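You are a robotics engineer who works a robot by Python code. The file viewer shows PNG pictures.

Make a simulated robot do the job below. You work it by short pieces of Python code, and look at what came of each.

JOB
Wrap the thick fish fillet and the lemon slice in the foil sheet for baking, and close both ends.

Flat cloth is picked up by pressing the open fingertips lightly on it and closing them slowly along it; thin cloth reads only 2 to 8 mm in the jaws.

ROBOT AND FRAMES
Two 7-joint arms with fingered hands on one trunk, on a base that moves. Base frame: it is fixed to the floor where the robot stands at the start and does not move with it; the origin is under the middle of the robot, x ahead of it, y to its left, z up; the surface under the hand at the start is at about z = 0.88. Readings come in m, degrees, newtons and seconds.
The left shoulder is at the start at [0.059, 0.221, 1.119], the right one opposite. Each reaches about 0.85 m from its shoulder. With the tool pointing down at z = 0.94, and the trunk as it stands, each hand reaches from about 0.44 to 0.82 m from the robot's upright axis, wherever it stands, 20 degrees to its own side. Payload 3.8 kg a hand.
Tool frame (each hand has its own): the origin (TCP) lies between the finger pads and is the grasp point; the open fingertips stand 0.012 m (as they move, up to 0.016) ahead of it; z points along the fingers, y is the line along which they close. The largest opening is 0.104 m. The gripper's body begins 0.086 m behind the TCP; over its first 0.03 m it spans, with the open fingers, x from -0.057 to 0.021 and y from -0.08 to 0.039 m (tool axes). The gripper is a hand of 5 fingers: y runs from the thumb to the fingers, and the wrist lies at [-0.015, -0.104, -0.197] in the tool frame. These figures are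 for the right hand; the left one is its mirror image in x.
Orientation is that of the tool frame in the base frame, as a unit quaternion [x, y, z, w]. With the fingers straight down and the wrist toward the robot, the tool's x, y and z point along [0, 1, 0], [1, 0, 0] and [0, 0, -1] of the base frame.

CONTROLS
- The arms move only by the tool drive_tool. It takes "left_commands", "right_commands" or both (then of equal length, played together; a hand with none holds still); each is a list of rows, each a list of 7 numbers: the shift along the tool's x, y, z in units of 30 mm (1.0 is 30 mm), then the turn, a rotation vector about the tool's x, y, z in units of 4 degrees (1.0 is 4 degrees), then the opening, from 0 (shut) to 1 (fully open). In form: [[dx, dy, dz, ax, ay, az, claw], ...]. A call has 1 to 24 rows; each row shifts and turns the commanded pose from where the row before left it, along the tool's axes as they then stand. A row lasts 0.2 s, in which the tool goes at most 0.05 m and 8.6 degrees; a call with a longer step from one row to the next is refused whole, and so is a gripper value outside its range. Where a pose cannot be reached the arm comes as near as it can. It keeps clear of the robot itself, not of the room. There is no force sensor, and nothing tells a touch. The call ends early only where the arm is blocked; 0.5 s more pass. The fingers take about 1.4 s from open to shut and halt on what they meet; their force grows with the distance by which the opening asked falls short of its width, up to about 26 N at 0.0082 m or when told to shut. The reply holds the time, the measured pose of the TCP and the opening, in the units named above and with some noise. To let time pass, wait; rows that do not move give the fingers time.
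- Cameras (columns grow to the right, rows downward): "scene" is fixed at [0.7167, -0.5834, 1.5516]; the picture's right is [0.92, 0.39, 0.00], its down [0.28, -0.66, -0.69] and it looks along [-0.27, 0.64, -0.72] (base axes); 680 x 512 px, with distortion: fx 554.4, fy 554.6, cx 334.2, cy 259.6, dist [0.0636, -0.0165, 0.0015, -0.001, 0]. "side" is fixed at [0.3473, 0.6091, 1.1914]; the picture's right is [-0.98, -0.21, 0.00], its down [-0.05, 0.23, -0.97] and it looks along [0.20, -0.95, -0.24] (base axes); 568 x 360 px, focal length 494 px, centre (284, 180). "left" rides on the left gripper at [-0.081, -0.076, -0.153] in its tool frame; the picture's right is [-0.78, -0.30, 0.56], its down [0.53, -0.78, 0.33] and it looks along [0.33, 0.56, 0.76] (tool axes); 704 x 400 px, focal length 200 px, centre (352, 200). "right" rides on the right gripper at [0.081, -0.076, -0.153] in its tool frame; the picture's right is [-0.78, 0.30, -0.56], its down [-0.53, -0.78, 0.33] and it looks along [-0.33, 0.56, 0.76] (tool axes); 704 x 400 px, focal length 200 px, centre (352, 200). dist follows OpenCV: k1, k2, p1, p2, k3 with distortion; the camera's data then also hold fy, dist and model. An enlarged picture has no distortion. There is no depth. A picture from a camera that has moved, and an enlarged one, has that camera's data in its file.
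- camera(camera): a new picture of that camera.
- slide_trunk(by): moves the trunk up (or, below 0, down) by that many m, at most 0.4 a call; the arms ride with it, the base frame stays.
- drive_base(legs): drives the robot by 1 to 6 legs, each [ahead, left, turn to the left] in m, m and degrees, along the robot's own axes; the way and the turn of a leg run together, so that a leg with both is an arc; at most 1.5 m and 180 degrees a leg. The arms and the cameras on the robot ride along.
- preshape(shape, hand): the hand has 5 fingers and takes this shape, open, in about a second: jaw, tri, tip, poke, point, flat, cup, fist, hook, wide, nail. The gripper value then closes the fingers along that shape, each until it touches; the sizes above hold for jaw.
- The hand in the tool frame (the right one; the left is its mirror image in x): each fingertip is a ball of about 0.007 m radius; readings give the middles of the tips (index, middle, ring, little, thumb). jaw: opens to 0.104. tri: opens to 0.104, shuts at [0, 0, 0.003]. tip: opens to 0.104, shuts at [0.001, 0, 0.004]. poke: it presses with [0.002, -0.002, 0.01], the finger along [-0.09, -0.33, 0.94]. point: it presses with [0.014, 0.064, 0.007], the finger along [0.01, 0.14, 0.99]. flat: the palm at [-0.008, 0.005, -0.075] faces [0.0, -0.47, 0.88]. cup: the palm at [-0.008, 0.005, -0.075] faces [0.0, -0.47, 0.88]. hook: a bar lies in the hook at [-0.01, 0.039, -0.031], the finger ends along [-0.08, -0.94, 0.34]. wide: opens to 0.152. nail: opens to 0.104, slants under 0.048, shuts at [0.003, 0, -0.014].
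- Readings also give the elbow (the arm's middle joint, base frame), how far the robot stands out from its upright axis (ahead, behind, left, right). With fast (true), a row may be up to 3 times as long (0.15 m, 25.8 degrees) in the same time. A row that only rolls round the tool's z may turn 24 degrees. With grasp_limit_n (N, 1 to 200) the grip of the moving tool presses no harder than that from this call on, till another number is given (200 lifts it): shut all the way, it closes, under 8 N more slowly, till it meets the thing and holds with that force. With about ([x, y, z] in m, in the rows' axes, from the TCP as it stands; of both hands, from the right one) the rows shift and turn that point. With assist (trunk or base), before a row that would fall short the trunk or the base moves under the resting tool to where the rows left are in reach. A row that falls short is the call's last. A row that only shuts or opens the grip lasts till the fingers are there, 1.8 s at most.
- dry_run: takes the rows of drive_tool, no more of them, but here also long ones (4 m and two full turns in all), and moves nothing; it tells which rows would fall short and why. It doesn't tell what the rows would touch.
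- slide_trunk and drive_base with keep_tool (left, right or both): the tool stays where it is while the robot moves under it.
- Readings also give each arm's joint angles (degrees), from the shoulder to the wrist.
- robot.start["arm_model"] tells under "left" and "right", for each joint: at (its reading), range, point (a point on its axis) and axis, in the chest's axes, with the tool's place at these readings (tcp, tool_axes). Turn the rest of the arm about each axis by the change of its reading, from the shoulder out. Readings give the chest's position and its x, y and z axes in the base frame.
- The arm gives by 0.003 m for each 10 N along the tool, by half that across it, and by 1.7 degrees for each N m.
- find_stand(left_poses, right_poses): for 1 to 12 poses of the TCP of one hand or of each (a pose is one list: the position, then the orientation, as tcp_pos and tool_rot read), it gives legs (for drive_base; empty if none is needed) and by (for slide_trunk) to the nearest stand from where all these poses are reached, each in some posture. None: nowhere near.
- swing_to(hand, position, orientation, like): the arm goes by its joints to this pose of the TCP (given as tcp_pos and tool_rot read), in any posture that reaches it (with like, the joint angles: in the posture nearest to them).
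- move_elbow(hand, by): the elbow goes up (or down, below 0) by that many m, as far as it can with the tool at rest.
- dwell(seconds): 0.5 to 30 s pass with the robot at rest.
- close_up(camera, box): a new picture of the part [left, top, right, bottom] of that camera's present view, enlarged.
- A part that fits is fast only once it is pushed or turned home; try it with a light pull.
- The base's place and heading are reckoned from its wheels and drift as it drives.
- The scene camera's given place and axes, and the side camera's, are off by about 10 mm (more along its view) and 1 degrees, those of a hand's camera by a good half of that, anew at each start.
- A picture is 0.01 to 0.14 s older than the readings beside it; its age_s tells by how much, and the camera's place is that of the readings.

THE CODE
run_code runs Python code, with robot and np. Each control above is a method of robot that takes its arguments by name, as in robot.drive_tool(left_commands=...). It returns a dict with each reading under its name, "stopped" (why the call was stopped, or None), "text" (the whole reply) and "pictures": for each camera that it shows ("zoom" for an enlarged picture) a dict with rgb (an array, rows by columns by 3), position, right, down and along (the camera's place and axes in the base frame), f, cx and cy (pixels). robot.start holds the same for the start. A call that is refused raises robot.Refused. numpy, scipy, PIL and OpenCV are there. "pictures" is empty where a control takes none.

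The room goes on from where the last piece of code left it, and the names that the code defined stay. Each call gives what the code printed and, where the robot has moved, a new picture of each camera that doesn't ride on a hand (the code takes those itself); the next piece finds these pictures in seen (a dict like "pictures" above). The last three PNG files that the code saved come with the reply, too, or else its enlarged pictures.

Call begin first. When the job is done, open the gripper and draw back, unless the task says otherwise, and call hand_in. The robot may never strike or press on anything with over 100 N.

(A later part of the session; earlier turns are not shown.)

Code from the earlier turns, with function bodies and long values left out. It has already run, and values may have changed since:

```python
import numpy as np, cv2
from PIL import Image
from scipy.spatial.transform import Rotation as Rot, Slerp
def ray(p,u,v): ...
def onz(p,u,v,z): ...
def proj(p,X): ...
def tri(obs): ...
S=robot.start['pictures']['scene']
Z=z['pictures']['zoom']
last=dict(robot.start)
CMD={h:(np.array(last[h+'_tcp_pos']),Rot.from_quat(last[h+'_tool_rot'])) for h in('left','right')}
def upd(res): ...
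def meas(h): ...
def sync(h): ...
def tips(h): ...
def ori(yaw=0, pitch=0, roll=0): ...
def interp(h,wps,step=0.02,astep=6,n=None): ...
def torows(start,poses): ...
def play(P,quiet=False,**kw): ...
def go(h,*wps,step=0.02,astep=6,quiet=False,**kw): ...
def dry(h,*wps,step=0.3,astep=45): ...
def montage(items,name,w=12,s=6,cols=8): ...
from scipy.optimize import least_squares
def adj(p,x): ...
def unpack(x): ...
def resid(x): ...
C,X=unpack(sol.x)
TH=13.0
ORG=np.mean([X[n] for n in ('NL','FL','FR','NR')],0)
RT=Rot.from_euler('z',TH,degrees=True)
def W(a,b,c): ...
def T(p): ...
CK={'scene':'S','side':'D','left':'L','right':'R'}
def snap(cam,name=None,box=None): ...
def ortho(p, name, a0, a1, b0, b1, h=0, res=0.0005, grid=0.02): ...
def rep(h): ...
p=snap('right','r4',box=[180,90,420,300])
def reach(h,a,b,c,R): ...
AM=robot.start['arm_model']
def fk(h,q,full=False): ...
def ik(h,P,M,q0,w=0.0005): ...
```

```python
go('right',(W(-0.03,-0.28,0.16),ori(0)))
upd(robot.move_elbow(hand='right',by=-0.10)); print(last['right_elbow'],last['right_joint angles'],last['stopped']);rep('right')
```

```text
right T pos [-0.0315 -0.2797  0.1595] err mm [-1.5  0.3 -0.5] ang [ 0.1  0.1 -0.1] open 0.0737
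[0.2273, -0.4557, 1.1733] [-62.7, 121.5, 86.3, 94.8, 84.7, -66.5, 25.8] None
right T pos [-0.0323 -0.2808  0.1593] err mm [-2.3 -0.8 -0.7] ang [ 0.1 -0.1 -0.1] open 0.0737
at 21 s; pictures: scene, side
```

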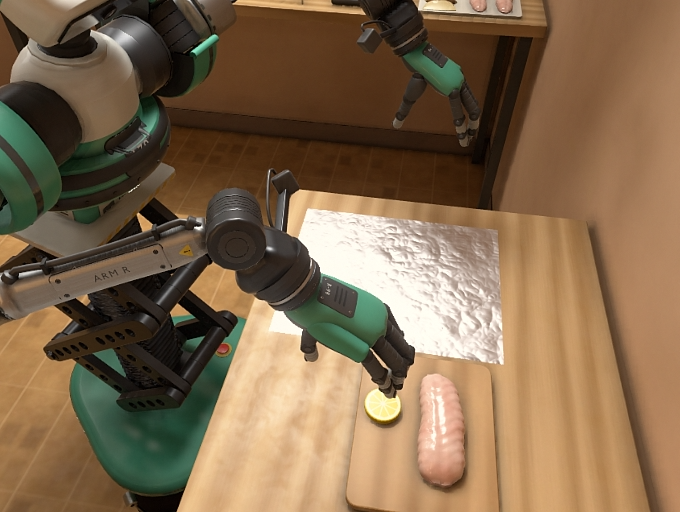

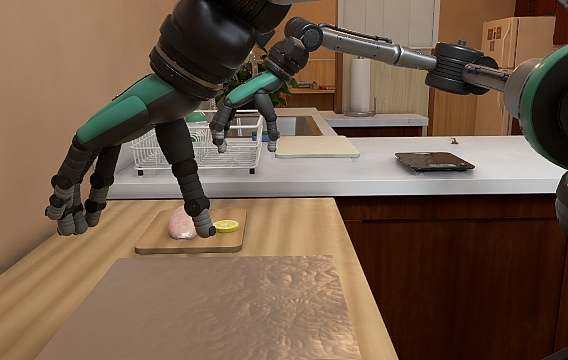

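```python
Pt=W(-0.12,-0.33,0.22)
q0,e,ea=ik('right',Pt,ori(0),np.array(last['right_joint angles']));print(np.round(q0),e,ea)
q1,e,ea=ik('right',Pt,ori(0),np.array([130,60,-100,105,90,-70,40.]));print(np.round(q1),e,ea)
for t in np.linspace(0,1,9):
    P,M,pts=fk('right',q0+(q1-q0)*t,True);print(round(t,2),T(P),'elbow',pts[3],'z',M.apply([0,0,1]))
```

```text
[-56. 107.  91. 104.  91. -77.  19.] 4.009928228524116e-06 2.2930409771878425e-06
[133.  73. -98. 104.  93. -75.  19.] 3.811603589575982e-06 7.457821810860163e-06
0.0 [-0.12 -0.33  0.22] elbow [ 0.16   -0.4929  1.1663] z [-0. -0. -1.]
0.12 [-0.1458 -0.3801  0.23  ] elbow [ 0.1266 -0.501   1.1786] z [ 0.01   -0.0367 -0.9993]
0.25 [-0.1716 -0.4187  0.2278] elbow [ 0.0979 -0.5078  1.1718] z [ 0.0142 -0.0081 -0.9999]
0.38 [-0.1859 -0.4363  0.2146] elbow [ 0.0827 -0.5124  1.1527] z [ 0.0181  0.0622 -0.9979]
0.5 [-0.1825 -0.4302  0.1987] elbow [ 0.0848 -0.5139  1.1314] z [ 0.0178  0.1398 -0.99  ]
0.62 [-0.1648 -0.4048  0.1896] elbow [ 0.1018 -0.5121  1.1183] z [ 0.0085  0.1895 -0.9818]
0.75 [-0.1427 -0.3701  0.1915] elbow [ 0.1262 -0.5073  1.121 ] z [-0.0052  0.1854 -0.9827]
0.88 [-0.126  -0.3404  0.2025] elbow [ 0.1474 -0.5005  1.1417] z [-0.0106  0.1184 -0.9929]
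1.0 [-0.12 -0.33  0.22] elbow [ 0.1551 -0.4927  1.1768] z [ 0. -0. -1.]
at 21 s; pictures: none, as the robot has not moved
```

```python
go('right',(Pt,ori(0)))
res=upd(robot.swing_to(hand='right',position=list(Pt),orientation=list(ori(0).as_quat()),like=list(q1)))
print(res['stopped'],last['right_joint angles'],last['right_elbow']);rep('right')
CMD['right']=(Pt,ori(0))
go('right',(W(-0.11,-0.27,0.12),ori(0),0.4),(W(-0.11,-0.27,0.03),))
for zc in (0.02,0.016,0.014,0.012,0.010,0.008):
    go('right',(W(-0.11,-0.27,zc),),(None,None,None,1),quiet=True)
    print(zc,np.round(T(meas('right')[0])*1000,1),np.round(T(tips('right'))[:,2]*1000,1),np.array(last['right_fingertips'])[:,2])
go('right',(W(-0.11,-0.27,0.08),))
```

```text
right T pos [-0.1214 -0.3296  0.22  ] err mm [-1.4  0.4  0. ] ang [ 0.1 -0.1 -0.1] open 0.0737
None [-55.5, 106.4, 90.7, 104.1, 91.0, -76.8, 19.3] [0.1609, -0.4942, 1.169]
right T pos [-0.1194 -0.3302  0.2202] err mm [ 0.6 -0.2  0.2] ang [-0.  -0.2 -0.2] open 0.0737
right T pos [-0.109  -0.2692  0.0314] err mm [1.  0.8 1.4] ang [ 0.1 -0.3 -0.2] open 0.0407
0.02 [-109.8 -268.6   18.5] [14.2 14.5 17.6 30.8 15.9] [ 0.0043  0.004   0.0009 -0.0123  0.0026]
0.016 [-109.  -269.1   14.8] [10.6 10.9 14.  27.2 12.1] [ 0.0043  0.004   0.0009 -0.0123  0.0026]
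0.014 [-111.4 -270.7   14.4] [10.2 10.5 13.6 26.8 11.7] [ 0.0043  0.004   0.0009 -0.0123  0.0026]
0.012 [-111.1 -270.5   14.2] [10.  10.3 13.4 26.6 11.1] [ 0.0043  0.004   0.0009 -0.0123  0.003 ]
0.01 [-111.4 -270.5   14. ] [ 9.8 10.1 13.2 26.4 11.6] [ 0.0043  0.004   0.0009 -0.0123  0.0023]
0.008 [-107.7 -268.5   12.4] [ 8.2  8.5 11.6 24.8  9.7] [ 0.0043  0.004   0.0009 -0.0123  0.0026]
right T pos [-0.1097 -0.2697  0.0804] err mm [0.3 0.3 0.4] ang [ 0.1 -0.3 -0.2] open 0.0427
at 36 s; pictures: scene, side
```

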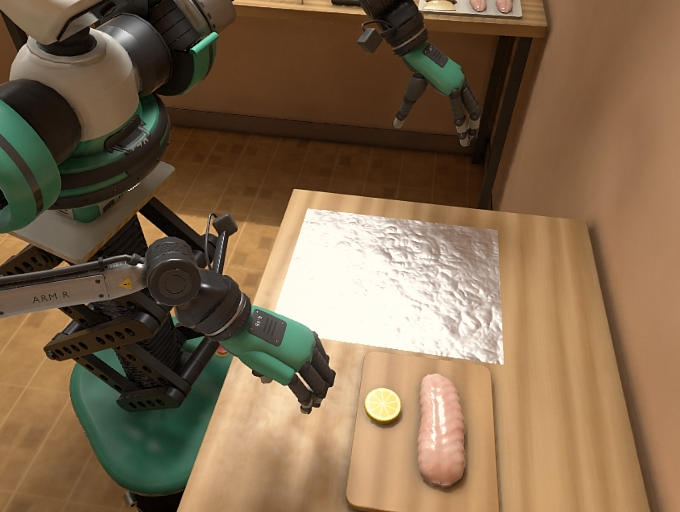

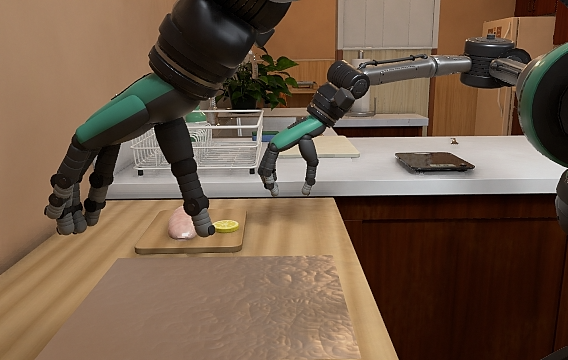

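```python
go('right',(W(-0.12,-0.33,0.22),ori(0)))
print(last['right_joint angles'])
Pt2=W(-0.05,-0.25,0.20)
q1,e,ea=ik('right',Pt2,ori(20),np.array([120,55,-95,95,90,-70,20.]));print(np.round(q1),e,ea)
try:
    res=upd(robot.swing_to(hand='right',position=[float(x) for x in Pt2],orientation=[float(x) for x in ori(20).as_quat()],like=[float(x) for x in q1]))
    CMD['right']=(Pt2,ori(20))
    print(res['text'])
except robot.Refused as e: print(e)
rep('right')
```

```text
right T pos [-0.1189 -0.329   0.2187] err mm [ 1.1  1.  -1.3] ang [-0.  -0.2 -0.2] open 0.0427
[-31.4, 108.1, 61.8, 104.2, 96.9, -69.5, 18.9]
[119.  58. -90.  93.  99. -68.   3.] 2.954193390568471e-06 8.674480018445914e-06
time: 42.3
left_tcp_pos: [0.56, 0.2198, 1.0482]
left_tool_rot: [0.716, 0.698, -0.001, 0.0]
left_opening: 0.1041
left_shape: jaw
left_fingertips: [[-0.0067, 0.0575, 0.0024], [0.0117, 0.0586, 0.0041], [0.0273, 0.0601, 0.0005], [0.0434, 0.0574, -0.0189], [0.0003, -0.0593, 0.0018]]
left_joint angles: [145.1, 56.5, -118.8, 107.1, 87.5, -66.3, 48.8]
left_elbow: [0.2053, 0.4505, 1.2198]
right_tcp_pos: [0.5773, -0.2189, 1.0786]
right_tool_rot: [0.476, 0.879, -0.002, 0.0]
right_opening: 0.0427
right_shape: jaw
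right_fingertips: [[0.0061, 0.0278, 0.0043], [-0.0108, 0.0266, 0.0033], [-0.0263, 0.0288, 0.0009], [-0.0419, 0.03, -0.0123], [-0.0001, -0.0298, 0.0026]]
right_joint angles: [-28.4, 128.0, 51.3, 92.7, 120.0, -56.2, -2.3]
right_elbow: [0.2058, -0.4394, 1.2455]
trunk travel left (down, up): [-0.202, 0.255]
robot x, y, heading: [0.0004, -0.0014, -0.2]
stands out: [0.647, 0.316, 0.527, 0.515]
chest position: [0.0258, 0.001, 1.1094]
chest axes: [[0.9815, 0.0, -0.1916], [0.0, 1.0, -0.0001], [0.1916, 0.0001, 0.9815]]
right T pos [-0.049  -0.2483  0.1996] err mm [ 1.   1.7 -0.4] ang [-0.2  0.2  0.1] open 0.0427
at 42 s; pictures: scene, side
```

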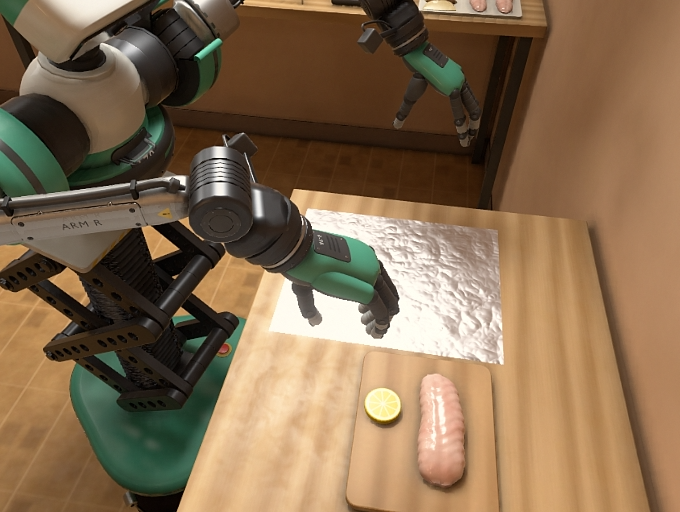

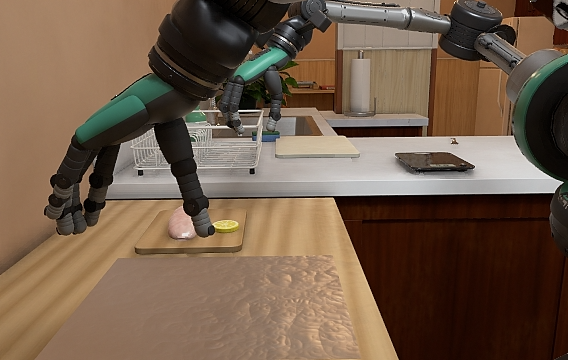

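```python
go('left',(W(-0.02,0.30,0.20),ori(-15)))
Pt2=W(0.0,-0.03,0.17)
q1,e,ea=ik('right',Pt2,ori(70),np.array([100,25,-85,65,110,-70,-50.]));print(np.round(q1),e,ea)
q0=np.array(last['right_joint angles'])
for t in np.linspace(0,1,9):
    P,M,pts=fk('right',q0+(q1-q0)*t,True);print(round(t,2),T(P),'elbow',pts[3],'z',M.apply([0,0,1]))
dry('right',(Pt2,ori(70)))
```

```text
left T pos [-0.0215  0.301   0.1981] err mm [-1.5  1.  -1.9] ang [-0.3 -0.   0.1] open 0.1041
[107.  23. -77.  68. 112. -76. -36.] 0.00011047467304868968 1.8717964492131595e-05
0.0 [-0.0505 -0.2488  0.2007] elbow [ 0.2034 -0.4369  1.2521] z [-0.0004  0.0009 -1.    ]
0.12 [-0.0964 -0.3919  0.226 ] elbow [ 0.1376 -0.4788  1.2309] z [ 0.0685  0.0474 -0.9965]
0.25 [-0.1468 -0.4759  0.2025] elbow [ 0.0958 -0.505   1.1787] z [ 0.1044  0.1732 -0.9793]
0.38 [-0.1602 -0.4927  0.1478] elbow [ 0.0908 -0.5129  1.1133] z [ 0.1074  0.3393 -0.9345]
0.5 [-0.1267 -0.4463  0.0991] elbow [ 0.1241 -0.5018  1.0563] z [ 0.0597  0.4851 -0.8724]
0.62 [-0.069  -0.3515  0.0839] elbow [ 0.1849 -0.4724  1.0272] z [-0.0364  0.5485 -0.8354]
0.75 [-0.0205 -0.2318  0.1034] elbow [ 0.2543 -0.4275  1.0363] z [-0.13    0.4872 -0.8636]
0.88 [ 0.0003 -0.1159  0.1379] elbow [ 0.3111 -0.3707  1.0824] z [-0.1374  0.2937 -0.946 ]
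1.0 [ 0.   -0.03  0.17] elbow [ 0.3385 -0.3066  1.1534] z [-0.  0. -1.]
right hand would fall short: row 2 (row 2: joint 2 at its end (1 is at the shoulder); short by 0.052 m and 11.0 degrees; another posture of the arm reaches the last pose; with assist the robot looks for a place from which the rows are in reach)
right fingertips at the last pose, as now bent (base frame): [[0.573, 0.033, 1.045], [0.59, 0.03, 1.045], [0.606, 0.03, 1.049], [0.621, 0.03, 1.061], [0.572, -0.024, 1.046]]
at 44 s; pictures: scene, side
```

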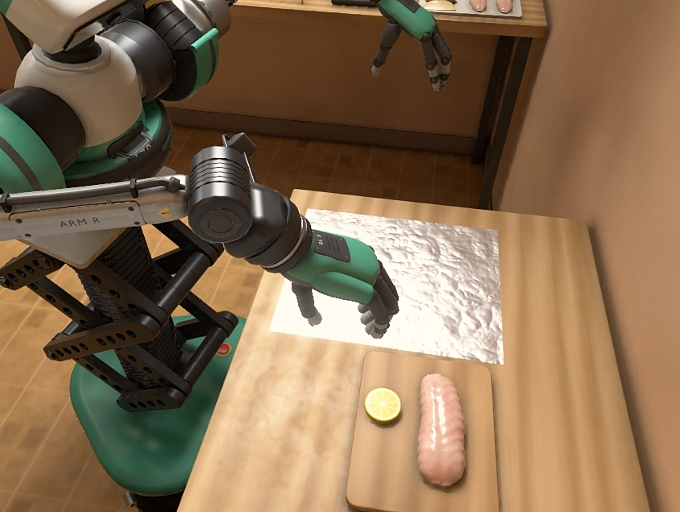

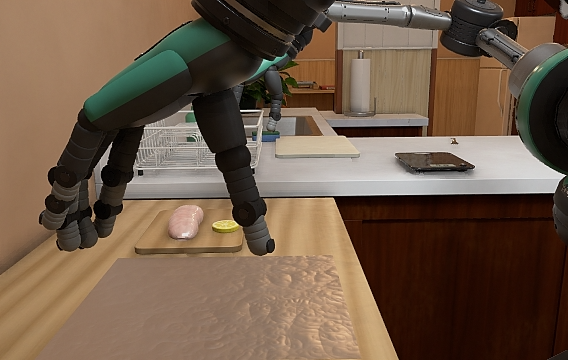

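```python
go('right',(W(-0.20,-0.38,0.22),ori(0)))
upd(robot.move_elbow(hand='right',by=-0.08)); print(last['right_elbow'],last['right_joint angles'],last['stopped']);rep('right')
q0=np.array(last['right_joint angles'])
for Pt2,y,g in [(W(-0.17,-0.36,0.22),0,[90,60,-70,110,70,-85,30.]),(W(-0.10,-0.25,0.2),10,[100,50,-80,100,80,-80,20.])]:
    q1,e,ea=ik('right',Pt2,ori(y),np.array(g));print(np.round(q1),e,ea)
    for t in np.linspace(0,1,7):
        P,M,pts=fk('right',q0+(q1-q0)*t,True);print(round(t,2),T(P),'elbow',pts[3],'z',M.apply([0,0,1]))
```

```text
right T pos [-0.201  -0.3787  0.2194] err mm [-1.   1.3 -0.6] ang [ 0.3 -0.  -0.1] open 0.0427
[0.0864, -0.5128, 1.1385] [-6.9, 91.5, 48.5, 110.7, 96.2, -82.0, 10.6] None
right T pos [-0.1994 -0.3797  0.2223] err mm [0.6 0.3 2.3] ang [-0.  -0.2  0.1] open 0.0427
[ 99.  82. -57. 109.  91. -84.  15.] 6.141174521712281e-06 1.0960288260491217e-05
0.0 [-0.1992 -0.3797  0.2231] elbow [ 0.0911 -0.513   1.1366] z [ 0.0031 -0.0017 -1.    ]
0.17 [-0.2012 -0.3865  0.2192] elbow [ 0.0888 -0.5137  1.1293] z [ 0.0026  0.019  -0.9998]
0.33 [-0.1993 -0.3875  0.2152] elbow [ 0.0912 -0.5138  1.122 ] z [ 0.0018  0.0397 -0.9992]
0.5 [-0.1937 -0.3834  0.2125] elbow [ 0.0978 -0.5132  1.1169] z [ 0.0004  0.053  -0.9986]
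0.67 [-0.1858 -0.3759  0.2121] elbow [ 0.1073 -0.5119  1.1157] z [-0.001   0.0529 -0.9986]
0.83 [-0.1773 -0.3671  0.2146] elbow [ 0.1177 -0.5101  1.1196] z [-0.0015  0.0356 -0.9994]
1.0 [-0.17 -0.36  0.22] elbow [ 0.1269 -0.5079  1.1287] z [-0. -0. -1.]
[106.  66. -70. 108.  88. -79.  20.] 3.2994359020862054e-05 7.718047499973765e-06
0.0 [-0.1992 -0.3797  0.2231] elbow [ 0.0911 -0.513   1.1366] z [ 0.0031 -0.0017 -1.    ]
0.17 [-0.1974 -0.387   0.2072] elbow [ 0.0894 -0.514   1.1148] z [ 0.0027  0.0758 -0.9971]
0.33 [-0.1835 -0.3759  0.1926] elbow [ 0.1018 -0.5121  1.095 ] z [-0.001   0.1461 -0.9893]
0.5 [-0.1609 -0.3489  0.1845] elbow [ 0.1257 -0.5069  1.084 ] z [-0.0103  0.1862 -0.9825]
0.67 [-0.136  -0.3124  0.1844] elbow [ 0.1559 -0.4989  1.0868] z [-0.0204  0.1789 -0.9836]
0.83 [-0.1149 -0.2758  0.1905] elbow [ 0.1852 -0.4886  1.1056] z [-0.02   0.116 -0.993]
1.0 [-0.1  -0.25  0.2 ] elbow [ 0.2064 -0.4768  1.1393] z [-0.  0. -1.]
at 49 s; pictures: scene, side
```

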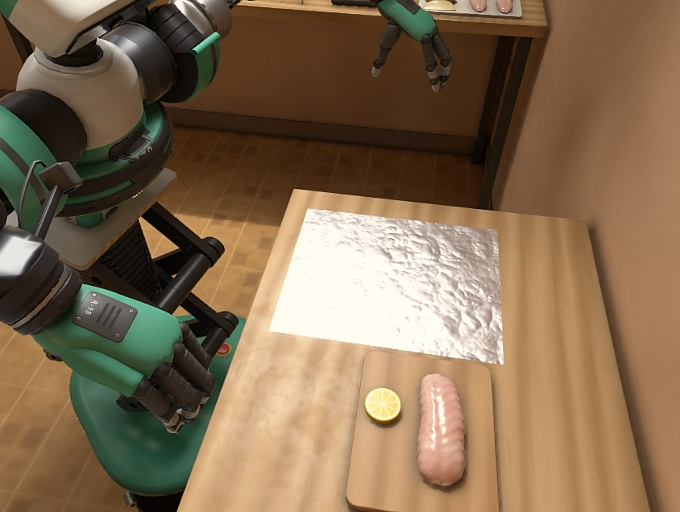

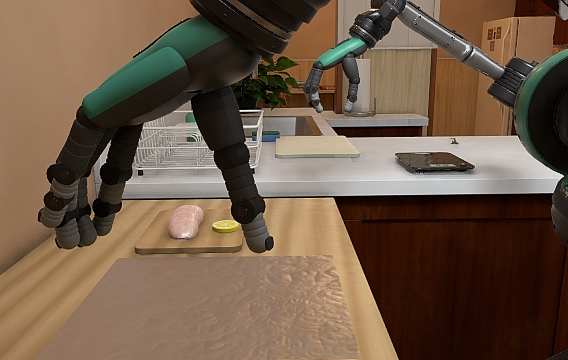

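```python
def swing(h,P,M,like):
    try:
        res=upd(robot.swing_to(hand=h,position=[float(x) for x in P],orientation=[float(x) for x in M.as_quat()],like=[float(x) for x in like]))
        CMD[h]=(P,M);print(res['stopped'],last[h+'_joint angles'],last[h+'_elbow'])
    except robot.Refused as e: print(e)
    rep(h)
swing('right',Pt2,ori(10),q1)
```

```text
None [101.6, 64.9, -65.1, 107.5, 86.0, -80.2, 20.0] [0.2066, -0.4749, 1.1352]
right T pos [-0.0996 -0.2509  0.2001] err mm [ 0.4 -0.9  0.1] ang [-0.1  0.1  0. ] open 0.0427
at 53 s; pictures: scene, side
```

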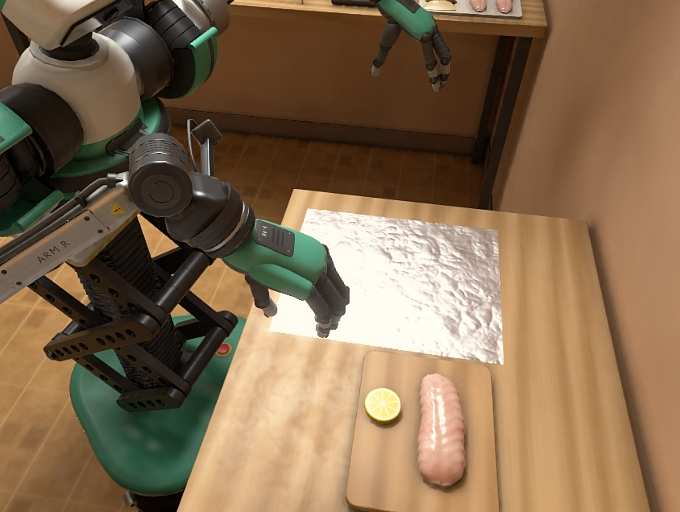

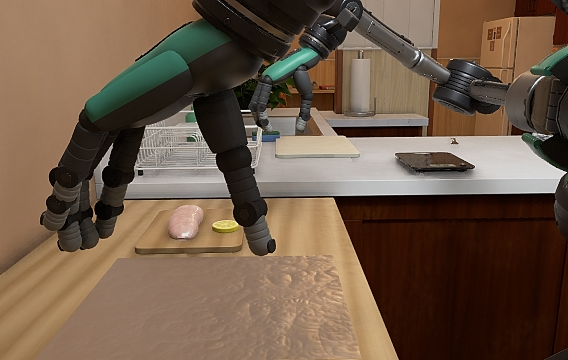

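```python
go('left',(W(0.0,0.27,0.27),ori(-15)))
go('right',(W(0.05,-0.268,0.13),ori(3),0.76),(W(0.087,-0.268,0.065),))
print(T(tips('right')),last['right_joint angles'])
p=snap('right','r5',box=[240,120,480,340])
p=snap('side','d5',box=[130,150,290,260])
p=snap('scene','s5',box=[330,330,530,500])
```

```text
left T pos [-0.0014  0.2694  0.2684] err mm [-1.4 -0.6 -1.6] ang [-0.2  0.   0.1] open 0.1041
right T pos [ 0.0873 -0.2687  0.0638] err mm [ 0.3 -0.7 -1.2] ang [0.1 0.2 0.2] open 0.0774
[[ 0.1338 -0.2595  0.0591]
 [ 0.1344 -0.2779  0.0596]
 [ 0.1357 -0.2935  0.0642]
 [ 0.1335 -0.3082  0.0765]
 [ 0.0403 -0.2716  0.0608]] [94.8, 35.8, -75.3, 63.0, 74.3, -61.9, 11.0]
at 57 s; pictures: scene, side, r5.png, d5.png, s5.png
```

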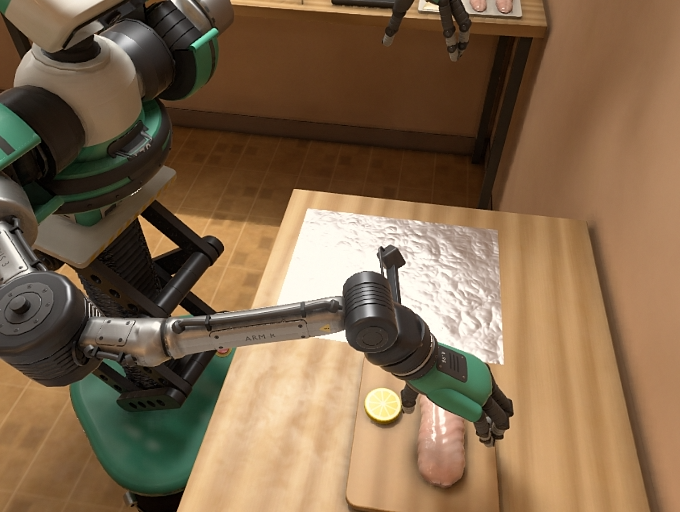

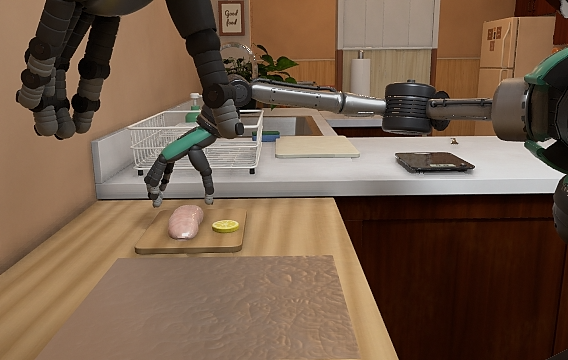

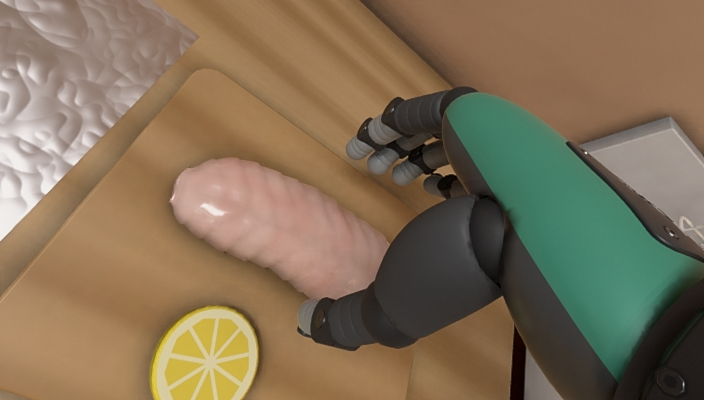

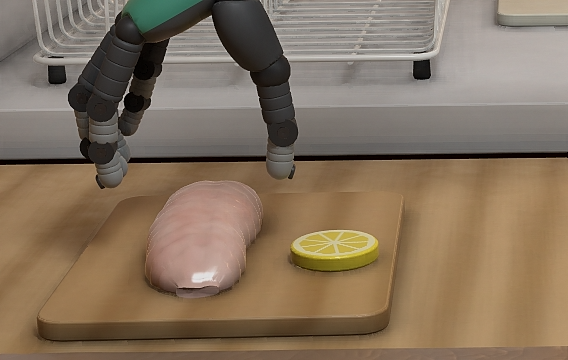

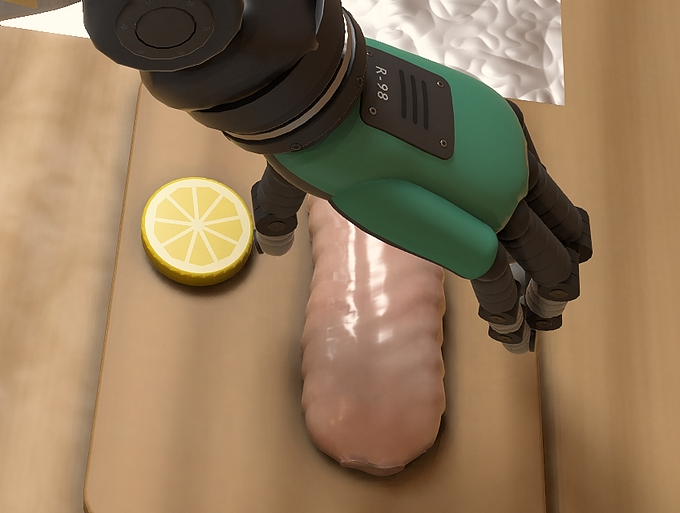

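```python
go('right',(W(0.088,-0.266,0.026),),step=0.008)
go('right',(None,None,0.3,1),(None,None,0.3,3),grasp_limit_n=8)
print(T(tips('right')))
go('right',(W(0.088,-0.266,0.05),),step=0.006)
print(T(tips('right')))
p=snap('right','r5',box=[240,120,480,340])
p=snap('side','d5',box=[130,160,290,260])
```

```text
right T pos [ 0.0874 -0.2656  0.0252] err mm [-0.6  0.4 -0.8] ang [0.1 0.1 0.3] open 0.0774
right T pos [ 0.0872 -0.2665  0.0263] err mm [-0.8 -0.5  0.3] ang [ 0.2 -0.   0.3] open 0.0494
[[ 0.1181 -0.2588  0.0221]
 [ 0.1191 -0.2756  0.0224]
 [ 0.1185 -0.2922  0.0247]
 [ 0.1164 -0.3083  0.0379]
 [ 0.0524 -0.2685  0.0237]]
right T pos [ 0.0876 -0.2665  0.0501] err mm [-0.4 -0.5  0.1] ang [ 0.2 -0.1  0.3] open 0.0358
[[ 0.1083 -0.2593  0.0474]
 [ 0.1142 -0.2763  0.0471]
 [ 0.1158 -0.2928  0.0495]
 [ 0.1149 -0.3089  0.0624]
 [ 0.0656 -0.2679  0.0485]]
at 61 s; pictures: scene, side, r5.png, d5.png
```

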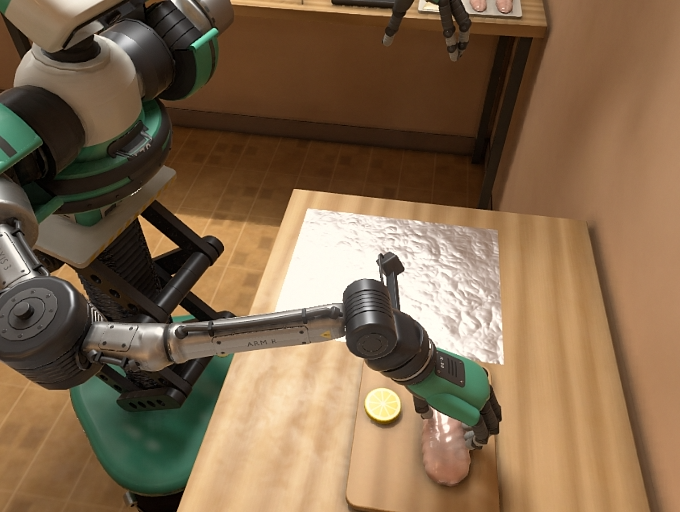

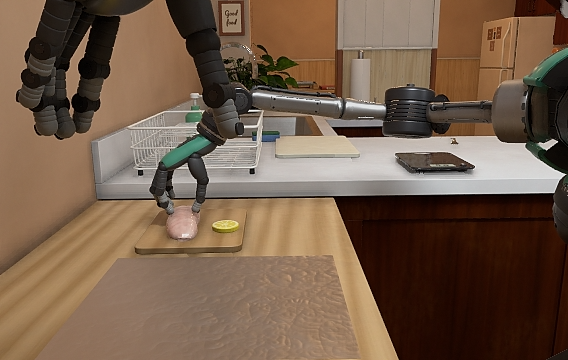

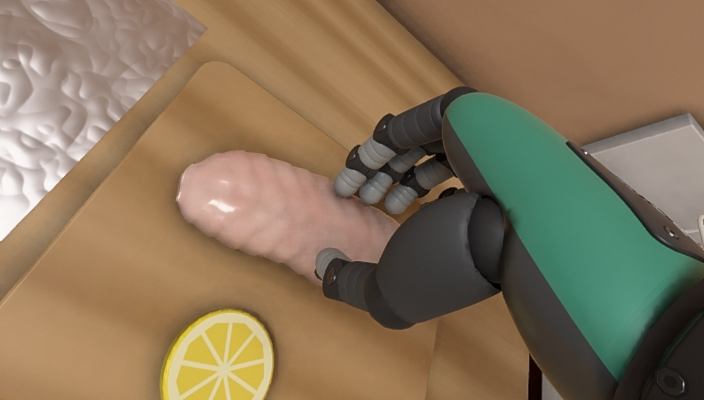

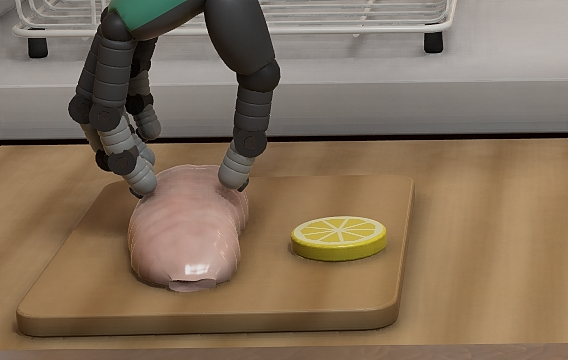

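```python
go('right',(None,None,0.76,2),(W(0.06,-0.266,0.08),),(W(-0.01,-0.29,0.10),))
p1=snap('right','r5',box=[200,100,440,320])
p2=snap('side','d5',box=[150,190,250,255])
p3=snap('scene',None,box=[340,350,510,512])
a=ortho(p1,None,-0.04,0.16,-0.38,-0.16,h=0.018);b=ortho(p3,None,-0.04,0.16,-0.38,-0.16,h=0.018)
Image.fromarray(np.hstack([a,b])).save('o.png')
```

```text
right T pos [-0.0109 -0.2915  0.0998] err mm [-0.9 -1.5 -0.2] ang [ 0.2 -0.1  0.3] open 0.0786
at 65 s; pictures: scene, side, r5.png, d5.png, o.png
```

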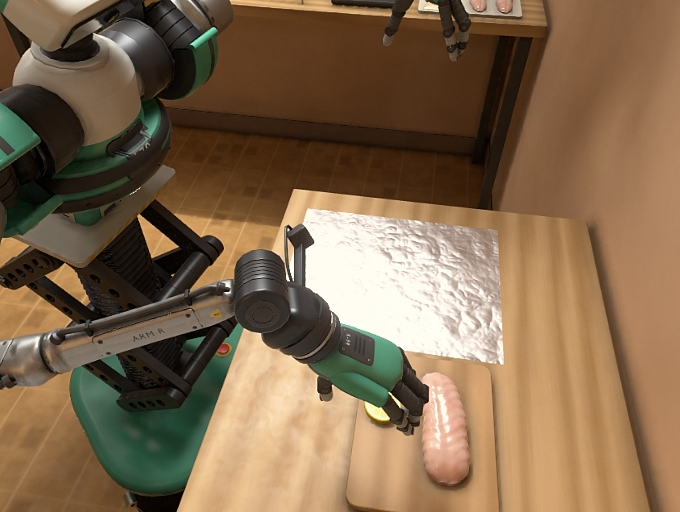

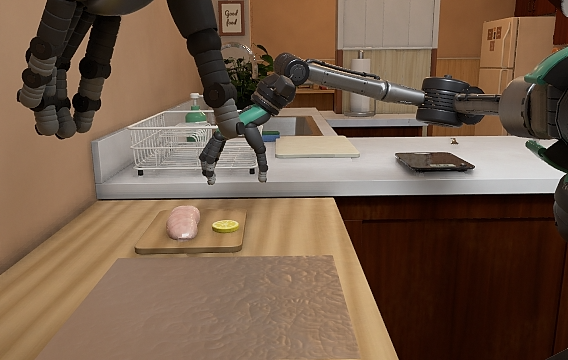

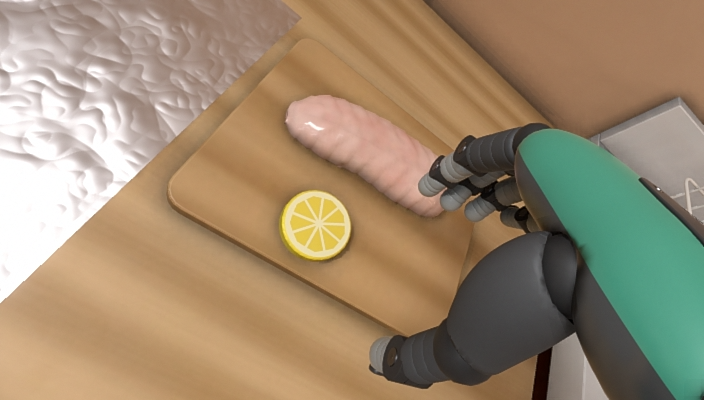

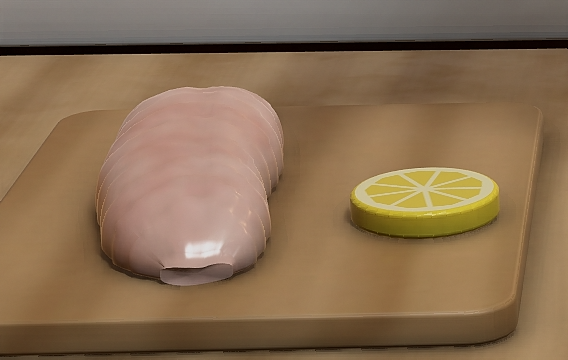

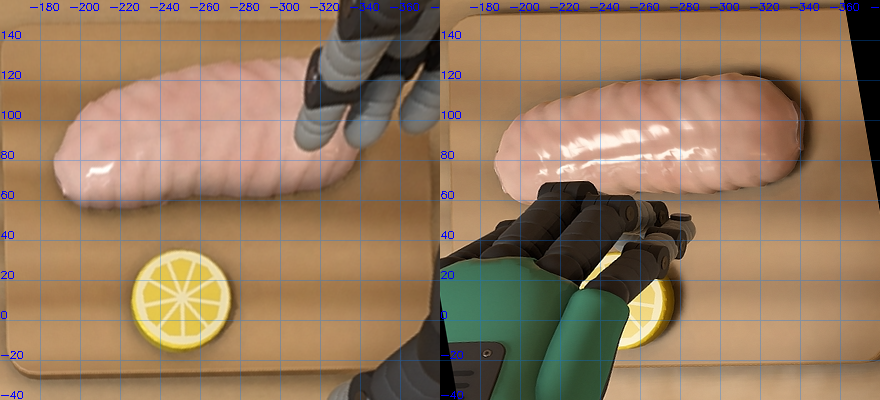

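```python
go('right',(W(0.04,-0.268,0.09),ori(6,1.2,2),0.74),(W(0.091,-0.264,0.06),),(W(0.091,-0.264,0.03),),step=0.015)
for zc in (0.024,0.021,0.019,0.017):
    go('right',(W(0.091,-0.264,zc),),(None,None,None,1),quiet=True)
    print(zc,np.round(T(meas('right')[0])*1000,1),np.round(T(tips('right'))[:,2]*1000,1))
p2=snap('side','d5',box=[140,185,250,255])
p1=snap('right','r5',box=[260,130,460,320])
```

```text
right T pos [ 0.0929 -0.2647  0.0294] err mm [ 1.9 -0.7 -0.6] ang [-0.1 -0.1  0.2] open 0.0772
0.024 [  90.5 -264.2   25.1] [22.5 22.  25.6 38.8 20.8]
0.021 [  90.  -264.1   25.1] [22.3 21.8 25.4 38.7 20.8]
0.019 [  90.4 -263.9   24.6] [21.7 21.9 24.8 38.  21.4]
0.017 [  90.7 -263.9   24.4] [21.2 22.1 24.7 38.  21. ]
at 70 s; pictures: scene, side, d5.png, r5.png
```

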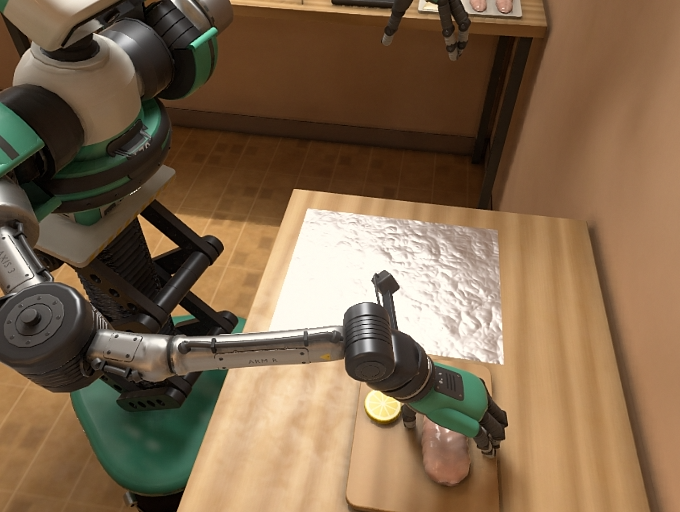

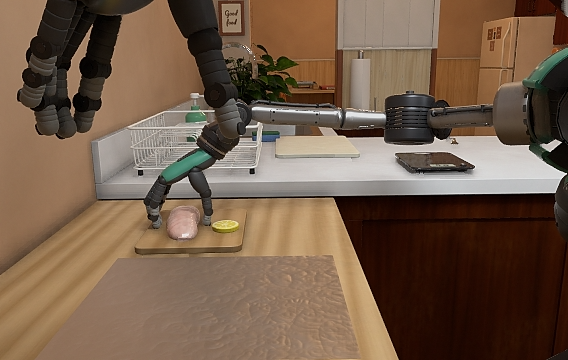

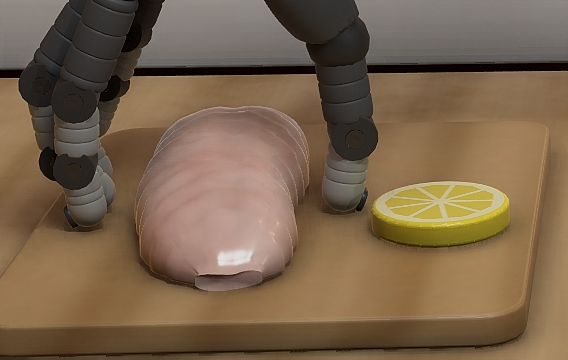

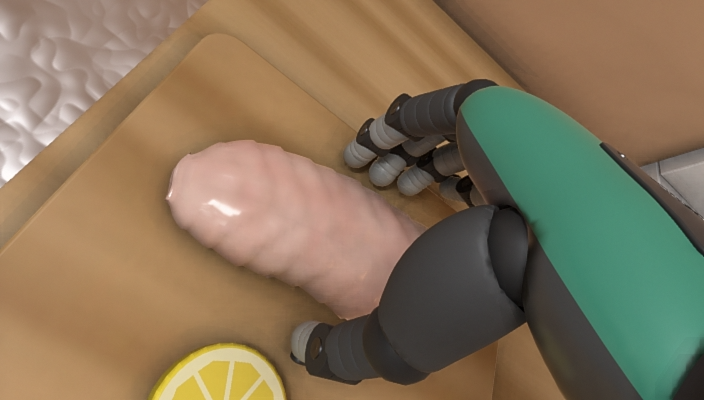

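```python
go('right',(W(0.091,-0.264,0.0225),))
go('right',(None,None,0.55,5),(None,None,0.25,1),(None,None,0.25,3),grasp_limit_n=12)
print(T(tips('right')))
a=snap('side',None,box=[140,175,250,245])
go('right',(W(0.091,-0.264,0.034),),step=0.002)
print(T(tips('right')))
b=snap('side',None,box=[140,175,250,245])
Image.fromarray(np.hstack([a['rgb'],b['rgb']])).save('d5.png')
p1=snap('right','r5',box=[260,130,460,320])
```

```text
right T pos [ 0.0911 -0.2637  0.0255] err mm [0.1 0.3 3. ] ang [-0.1  0.3  0.2] open 0.0737
right T pos [ 0.0904 -0.2634  0.0242] err mm [-0.6  0.6  1.7] ang [-0.1  0.1  0.2] open 0.0493
[[ 0.1207 -0.2542  0.021 ]
 [ 0.1231 -0.2714  0.0202]
 [ 0.124  -0.2879  0.0236]
 [ 0.1234 -0.3037  0.0347]
 [ 0.0565 -0.2662  0.0207]]
right T pos [ 0.0904 -0.2634  0.0336] err mm [-0.6  0.6 -0.4] ang [-0.1  0.   0.1] open 0.048
[[ 0.1193 -0.2538  0.03  ]
 [ 0.1231 -0.2715  0.0296]
 [ 0.1239 -0.2879  0.033 ]
 [ 0.1233 -0.3038  0.0441]
 [ 0.0585 -0.2655  0.0305]]
at 75 s; pictures: scene, side, d5.png, r5.png
```

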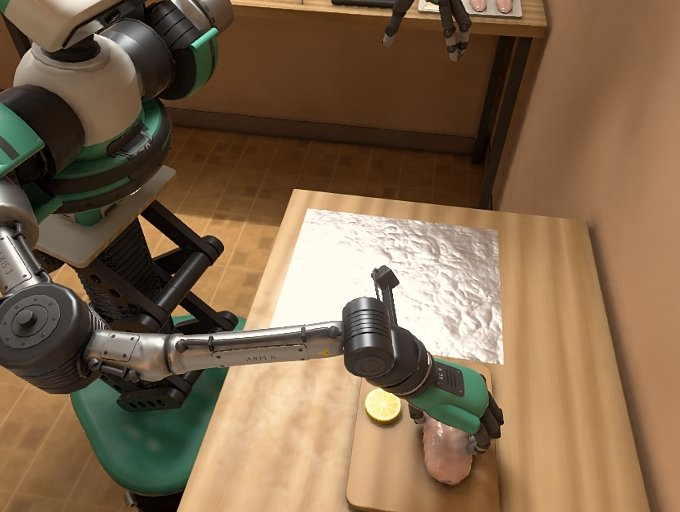

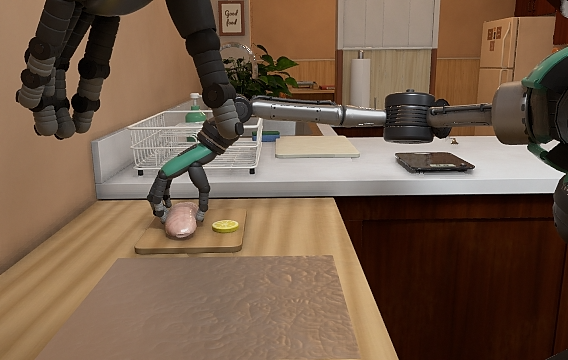

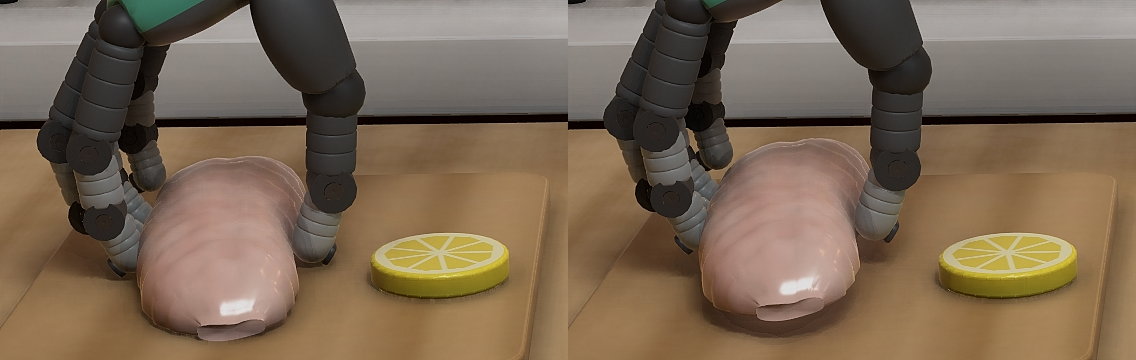

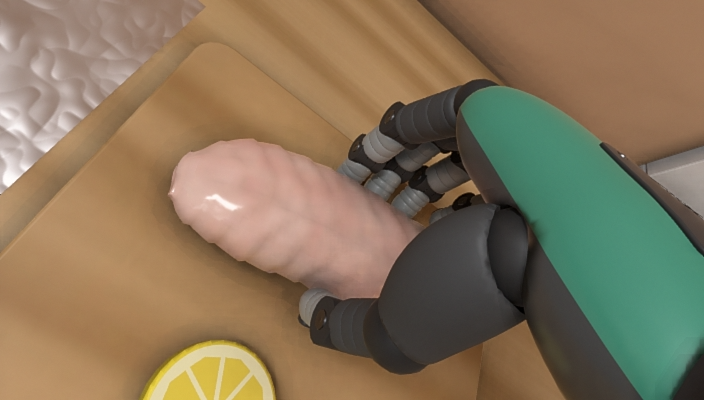

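```python
upd(robot.dwell(seconds=3));print(last['right_opening'],T(tips('right')))
c=snap('side',None,box=[140,175,250,245])
Image.fromarray(np.hstack([b['rgb'],c['rgb']])).save('d5.png')
dry('right',(W(0.08,-0.12,0.034),ori(15,1.2,2)),(W(0.0,0.0,0.026),ori(88,1.2,2)),(W(0.0,0.0,0.014),),step=0.03,astep=8)
```

```text
0.044 [[ 0.1176 -0.2543  0.0304]
 [ 0.1221 -0.2706  0.0304]
 [ 0.1221 -0.2871  0.0334]
 [ 0.1204 -0.3037  0.045 ]
 [ 0.0586 -0.2652  0.0306]]
every row is in reach
right fingertips at the last pose, as now bent (base frame): [[0.557, 0.06, 0.89], [0.574, 0.066, 0.889], [0.59, 0.068, 0.893], [0.607, 0.067, 0.904], [0.574, 0.002, 0.889]]
at 78 s; pictures: scene, side, d5.png
```

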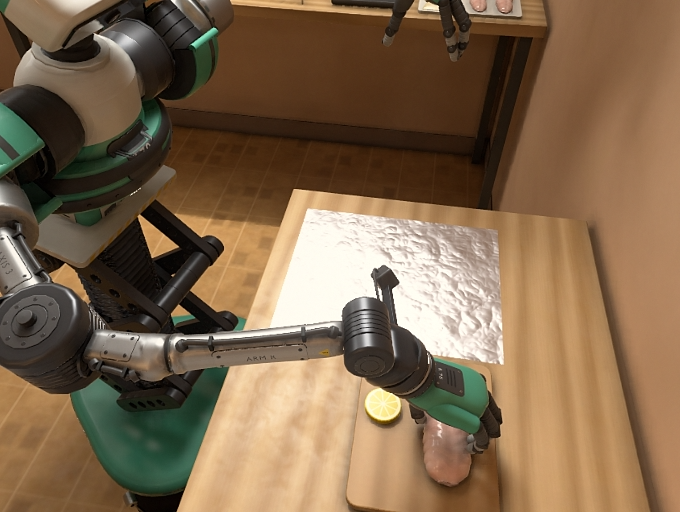

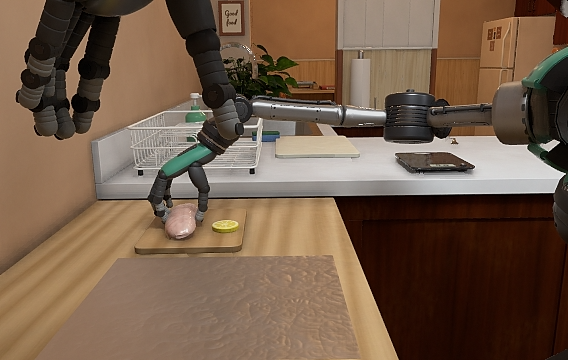

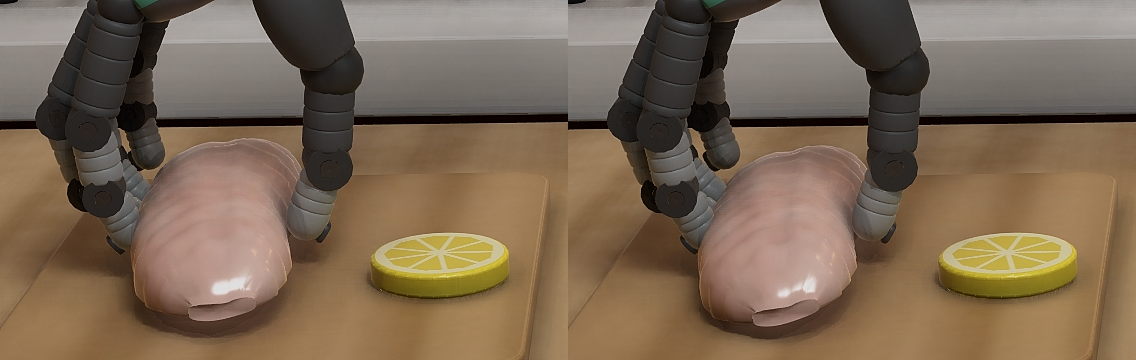

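```python
go('right',(W(0.091,-0.264,0.027),),(None,None,0.7,2),step=0.003)
go('right',(W(0.092,-0.264,0.023),ori(7,0,4),0.72,3),(None,None,None,2))
print(T(tips('right')))
a=snap('side',None,box=[140,175,250,245])
p1=snap('right','r5',box=[260,130,460,320])
Image.fromarray(a['rgb']).save('d5.png')
```

```text
right T pos [ 0.0896 -0.2631  0.0263] err mm [-1.4  0.9 -0.7] ang [-0.1  0.   0.2] open 0.0741
right T pos [ 0.0916 -0.264   0.0261] err mm [-0.4 -0.   3.1] ang [-0.3 -0.3  0.2] open 0.0752
[[ 0.1341 -0.2521  0.0229]
 [ 0.1363 -0.2698  0.0227]
 [ 0.1389 -0.2848  0.0241]
 [ 0.1416 -0.3017  0.0366]
 [ 0.0462 -0.2691  0.023 ]]
at 82 s; pictures: scene, side, r5.png, d5.png
```

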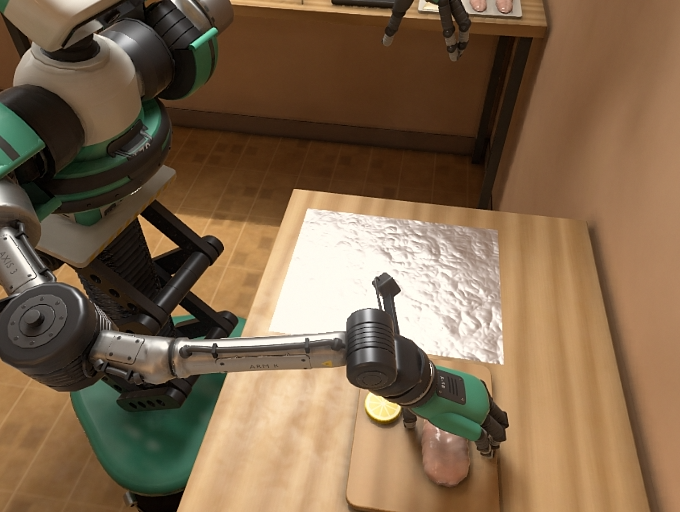

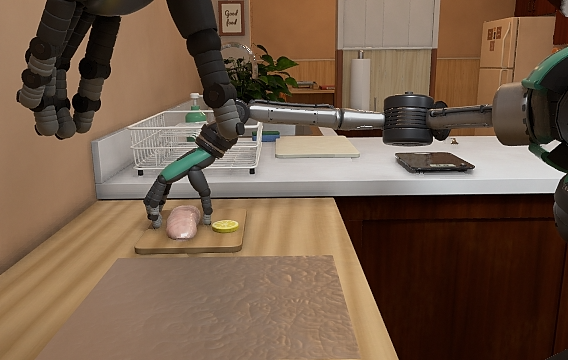

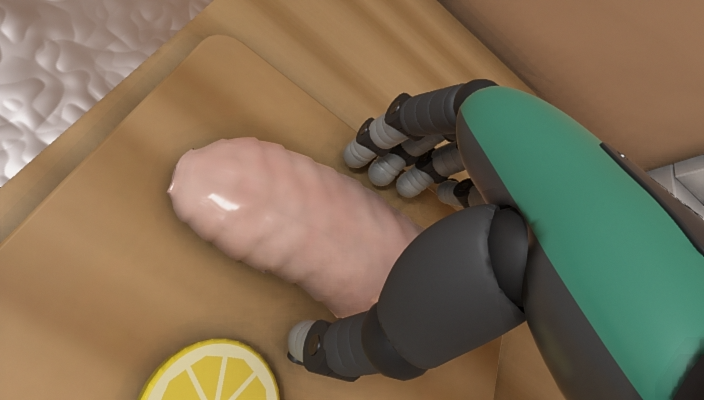

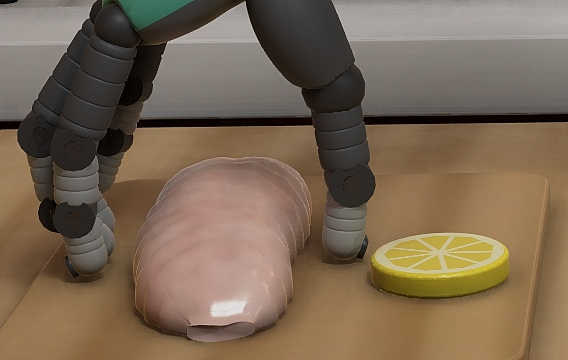

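```python
go('right',(W(0.092,-0.264,0.022),None,0.55,5),(None,None,0.25,1),(None,None,0.25,1),grasp_limit_n=11)
wps=[(W(0.092,-0.264,0.029),None,None,1),(W(0.092,-0.258,0.036),None,None,1)]
N=13
for i in range(1,N+1):
    t=i/N; s=0.5*t+0.5*(3*t*t-2*t**3)
    bb=-0.258*(1-s); aa=0.092*(1-s**1.6); zz=0.037-0.013*max(0,(s-0.65)/0.35)
    wps.append((W(aa,bb,zz),ori(7+83*t,0,4),None,1))
wps+=[(W(0,0,0.019),None,None,1),(W(0,0,0.0165),None,None,1)]
go('right',*wps)
print(T(tips('right')))
a=snap('side','d5',box=[120,200,360,360])
p1=snap('right','r5')
```

```text
right T pos [ 0.0915 -0.2638  0.0245] err mm [-0.5  0.2  2.5] ang [-0.2 -0.5  0.3] open 0.0507
right T pos [-0.0004  0.      0.0215] err mm [-0.4  0.   5. ] ang [ 0.6 -0.4  0.2] open 0.0444
[[-0.0063  0.0302  0.0178]
 [ 0.0104  0.0285  0.0173]
 [ 0.0275  0.0281  0.0206]
 [ 0.0429  0.0262  0.0308]
 [-0.0007 -0.031   0.0186]]
at 88 s; pictures: scene, side, d5.png, r5.png
```

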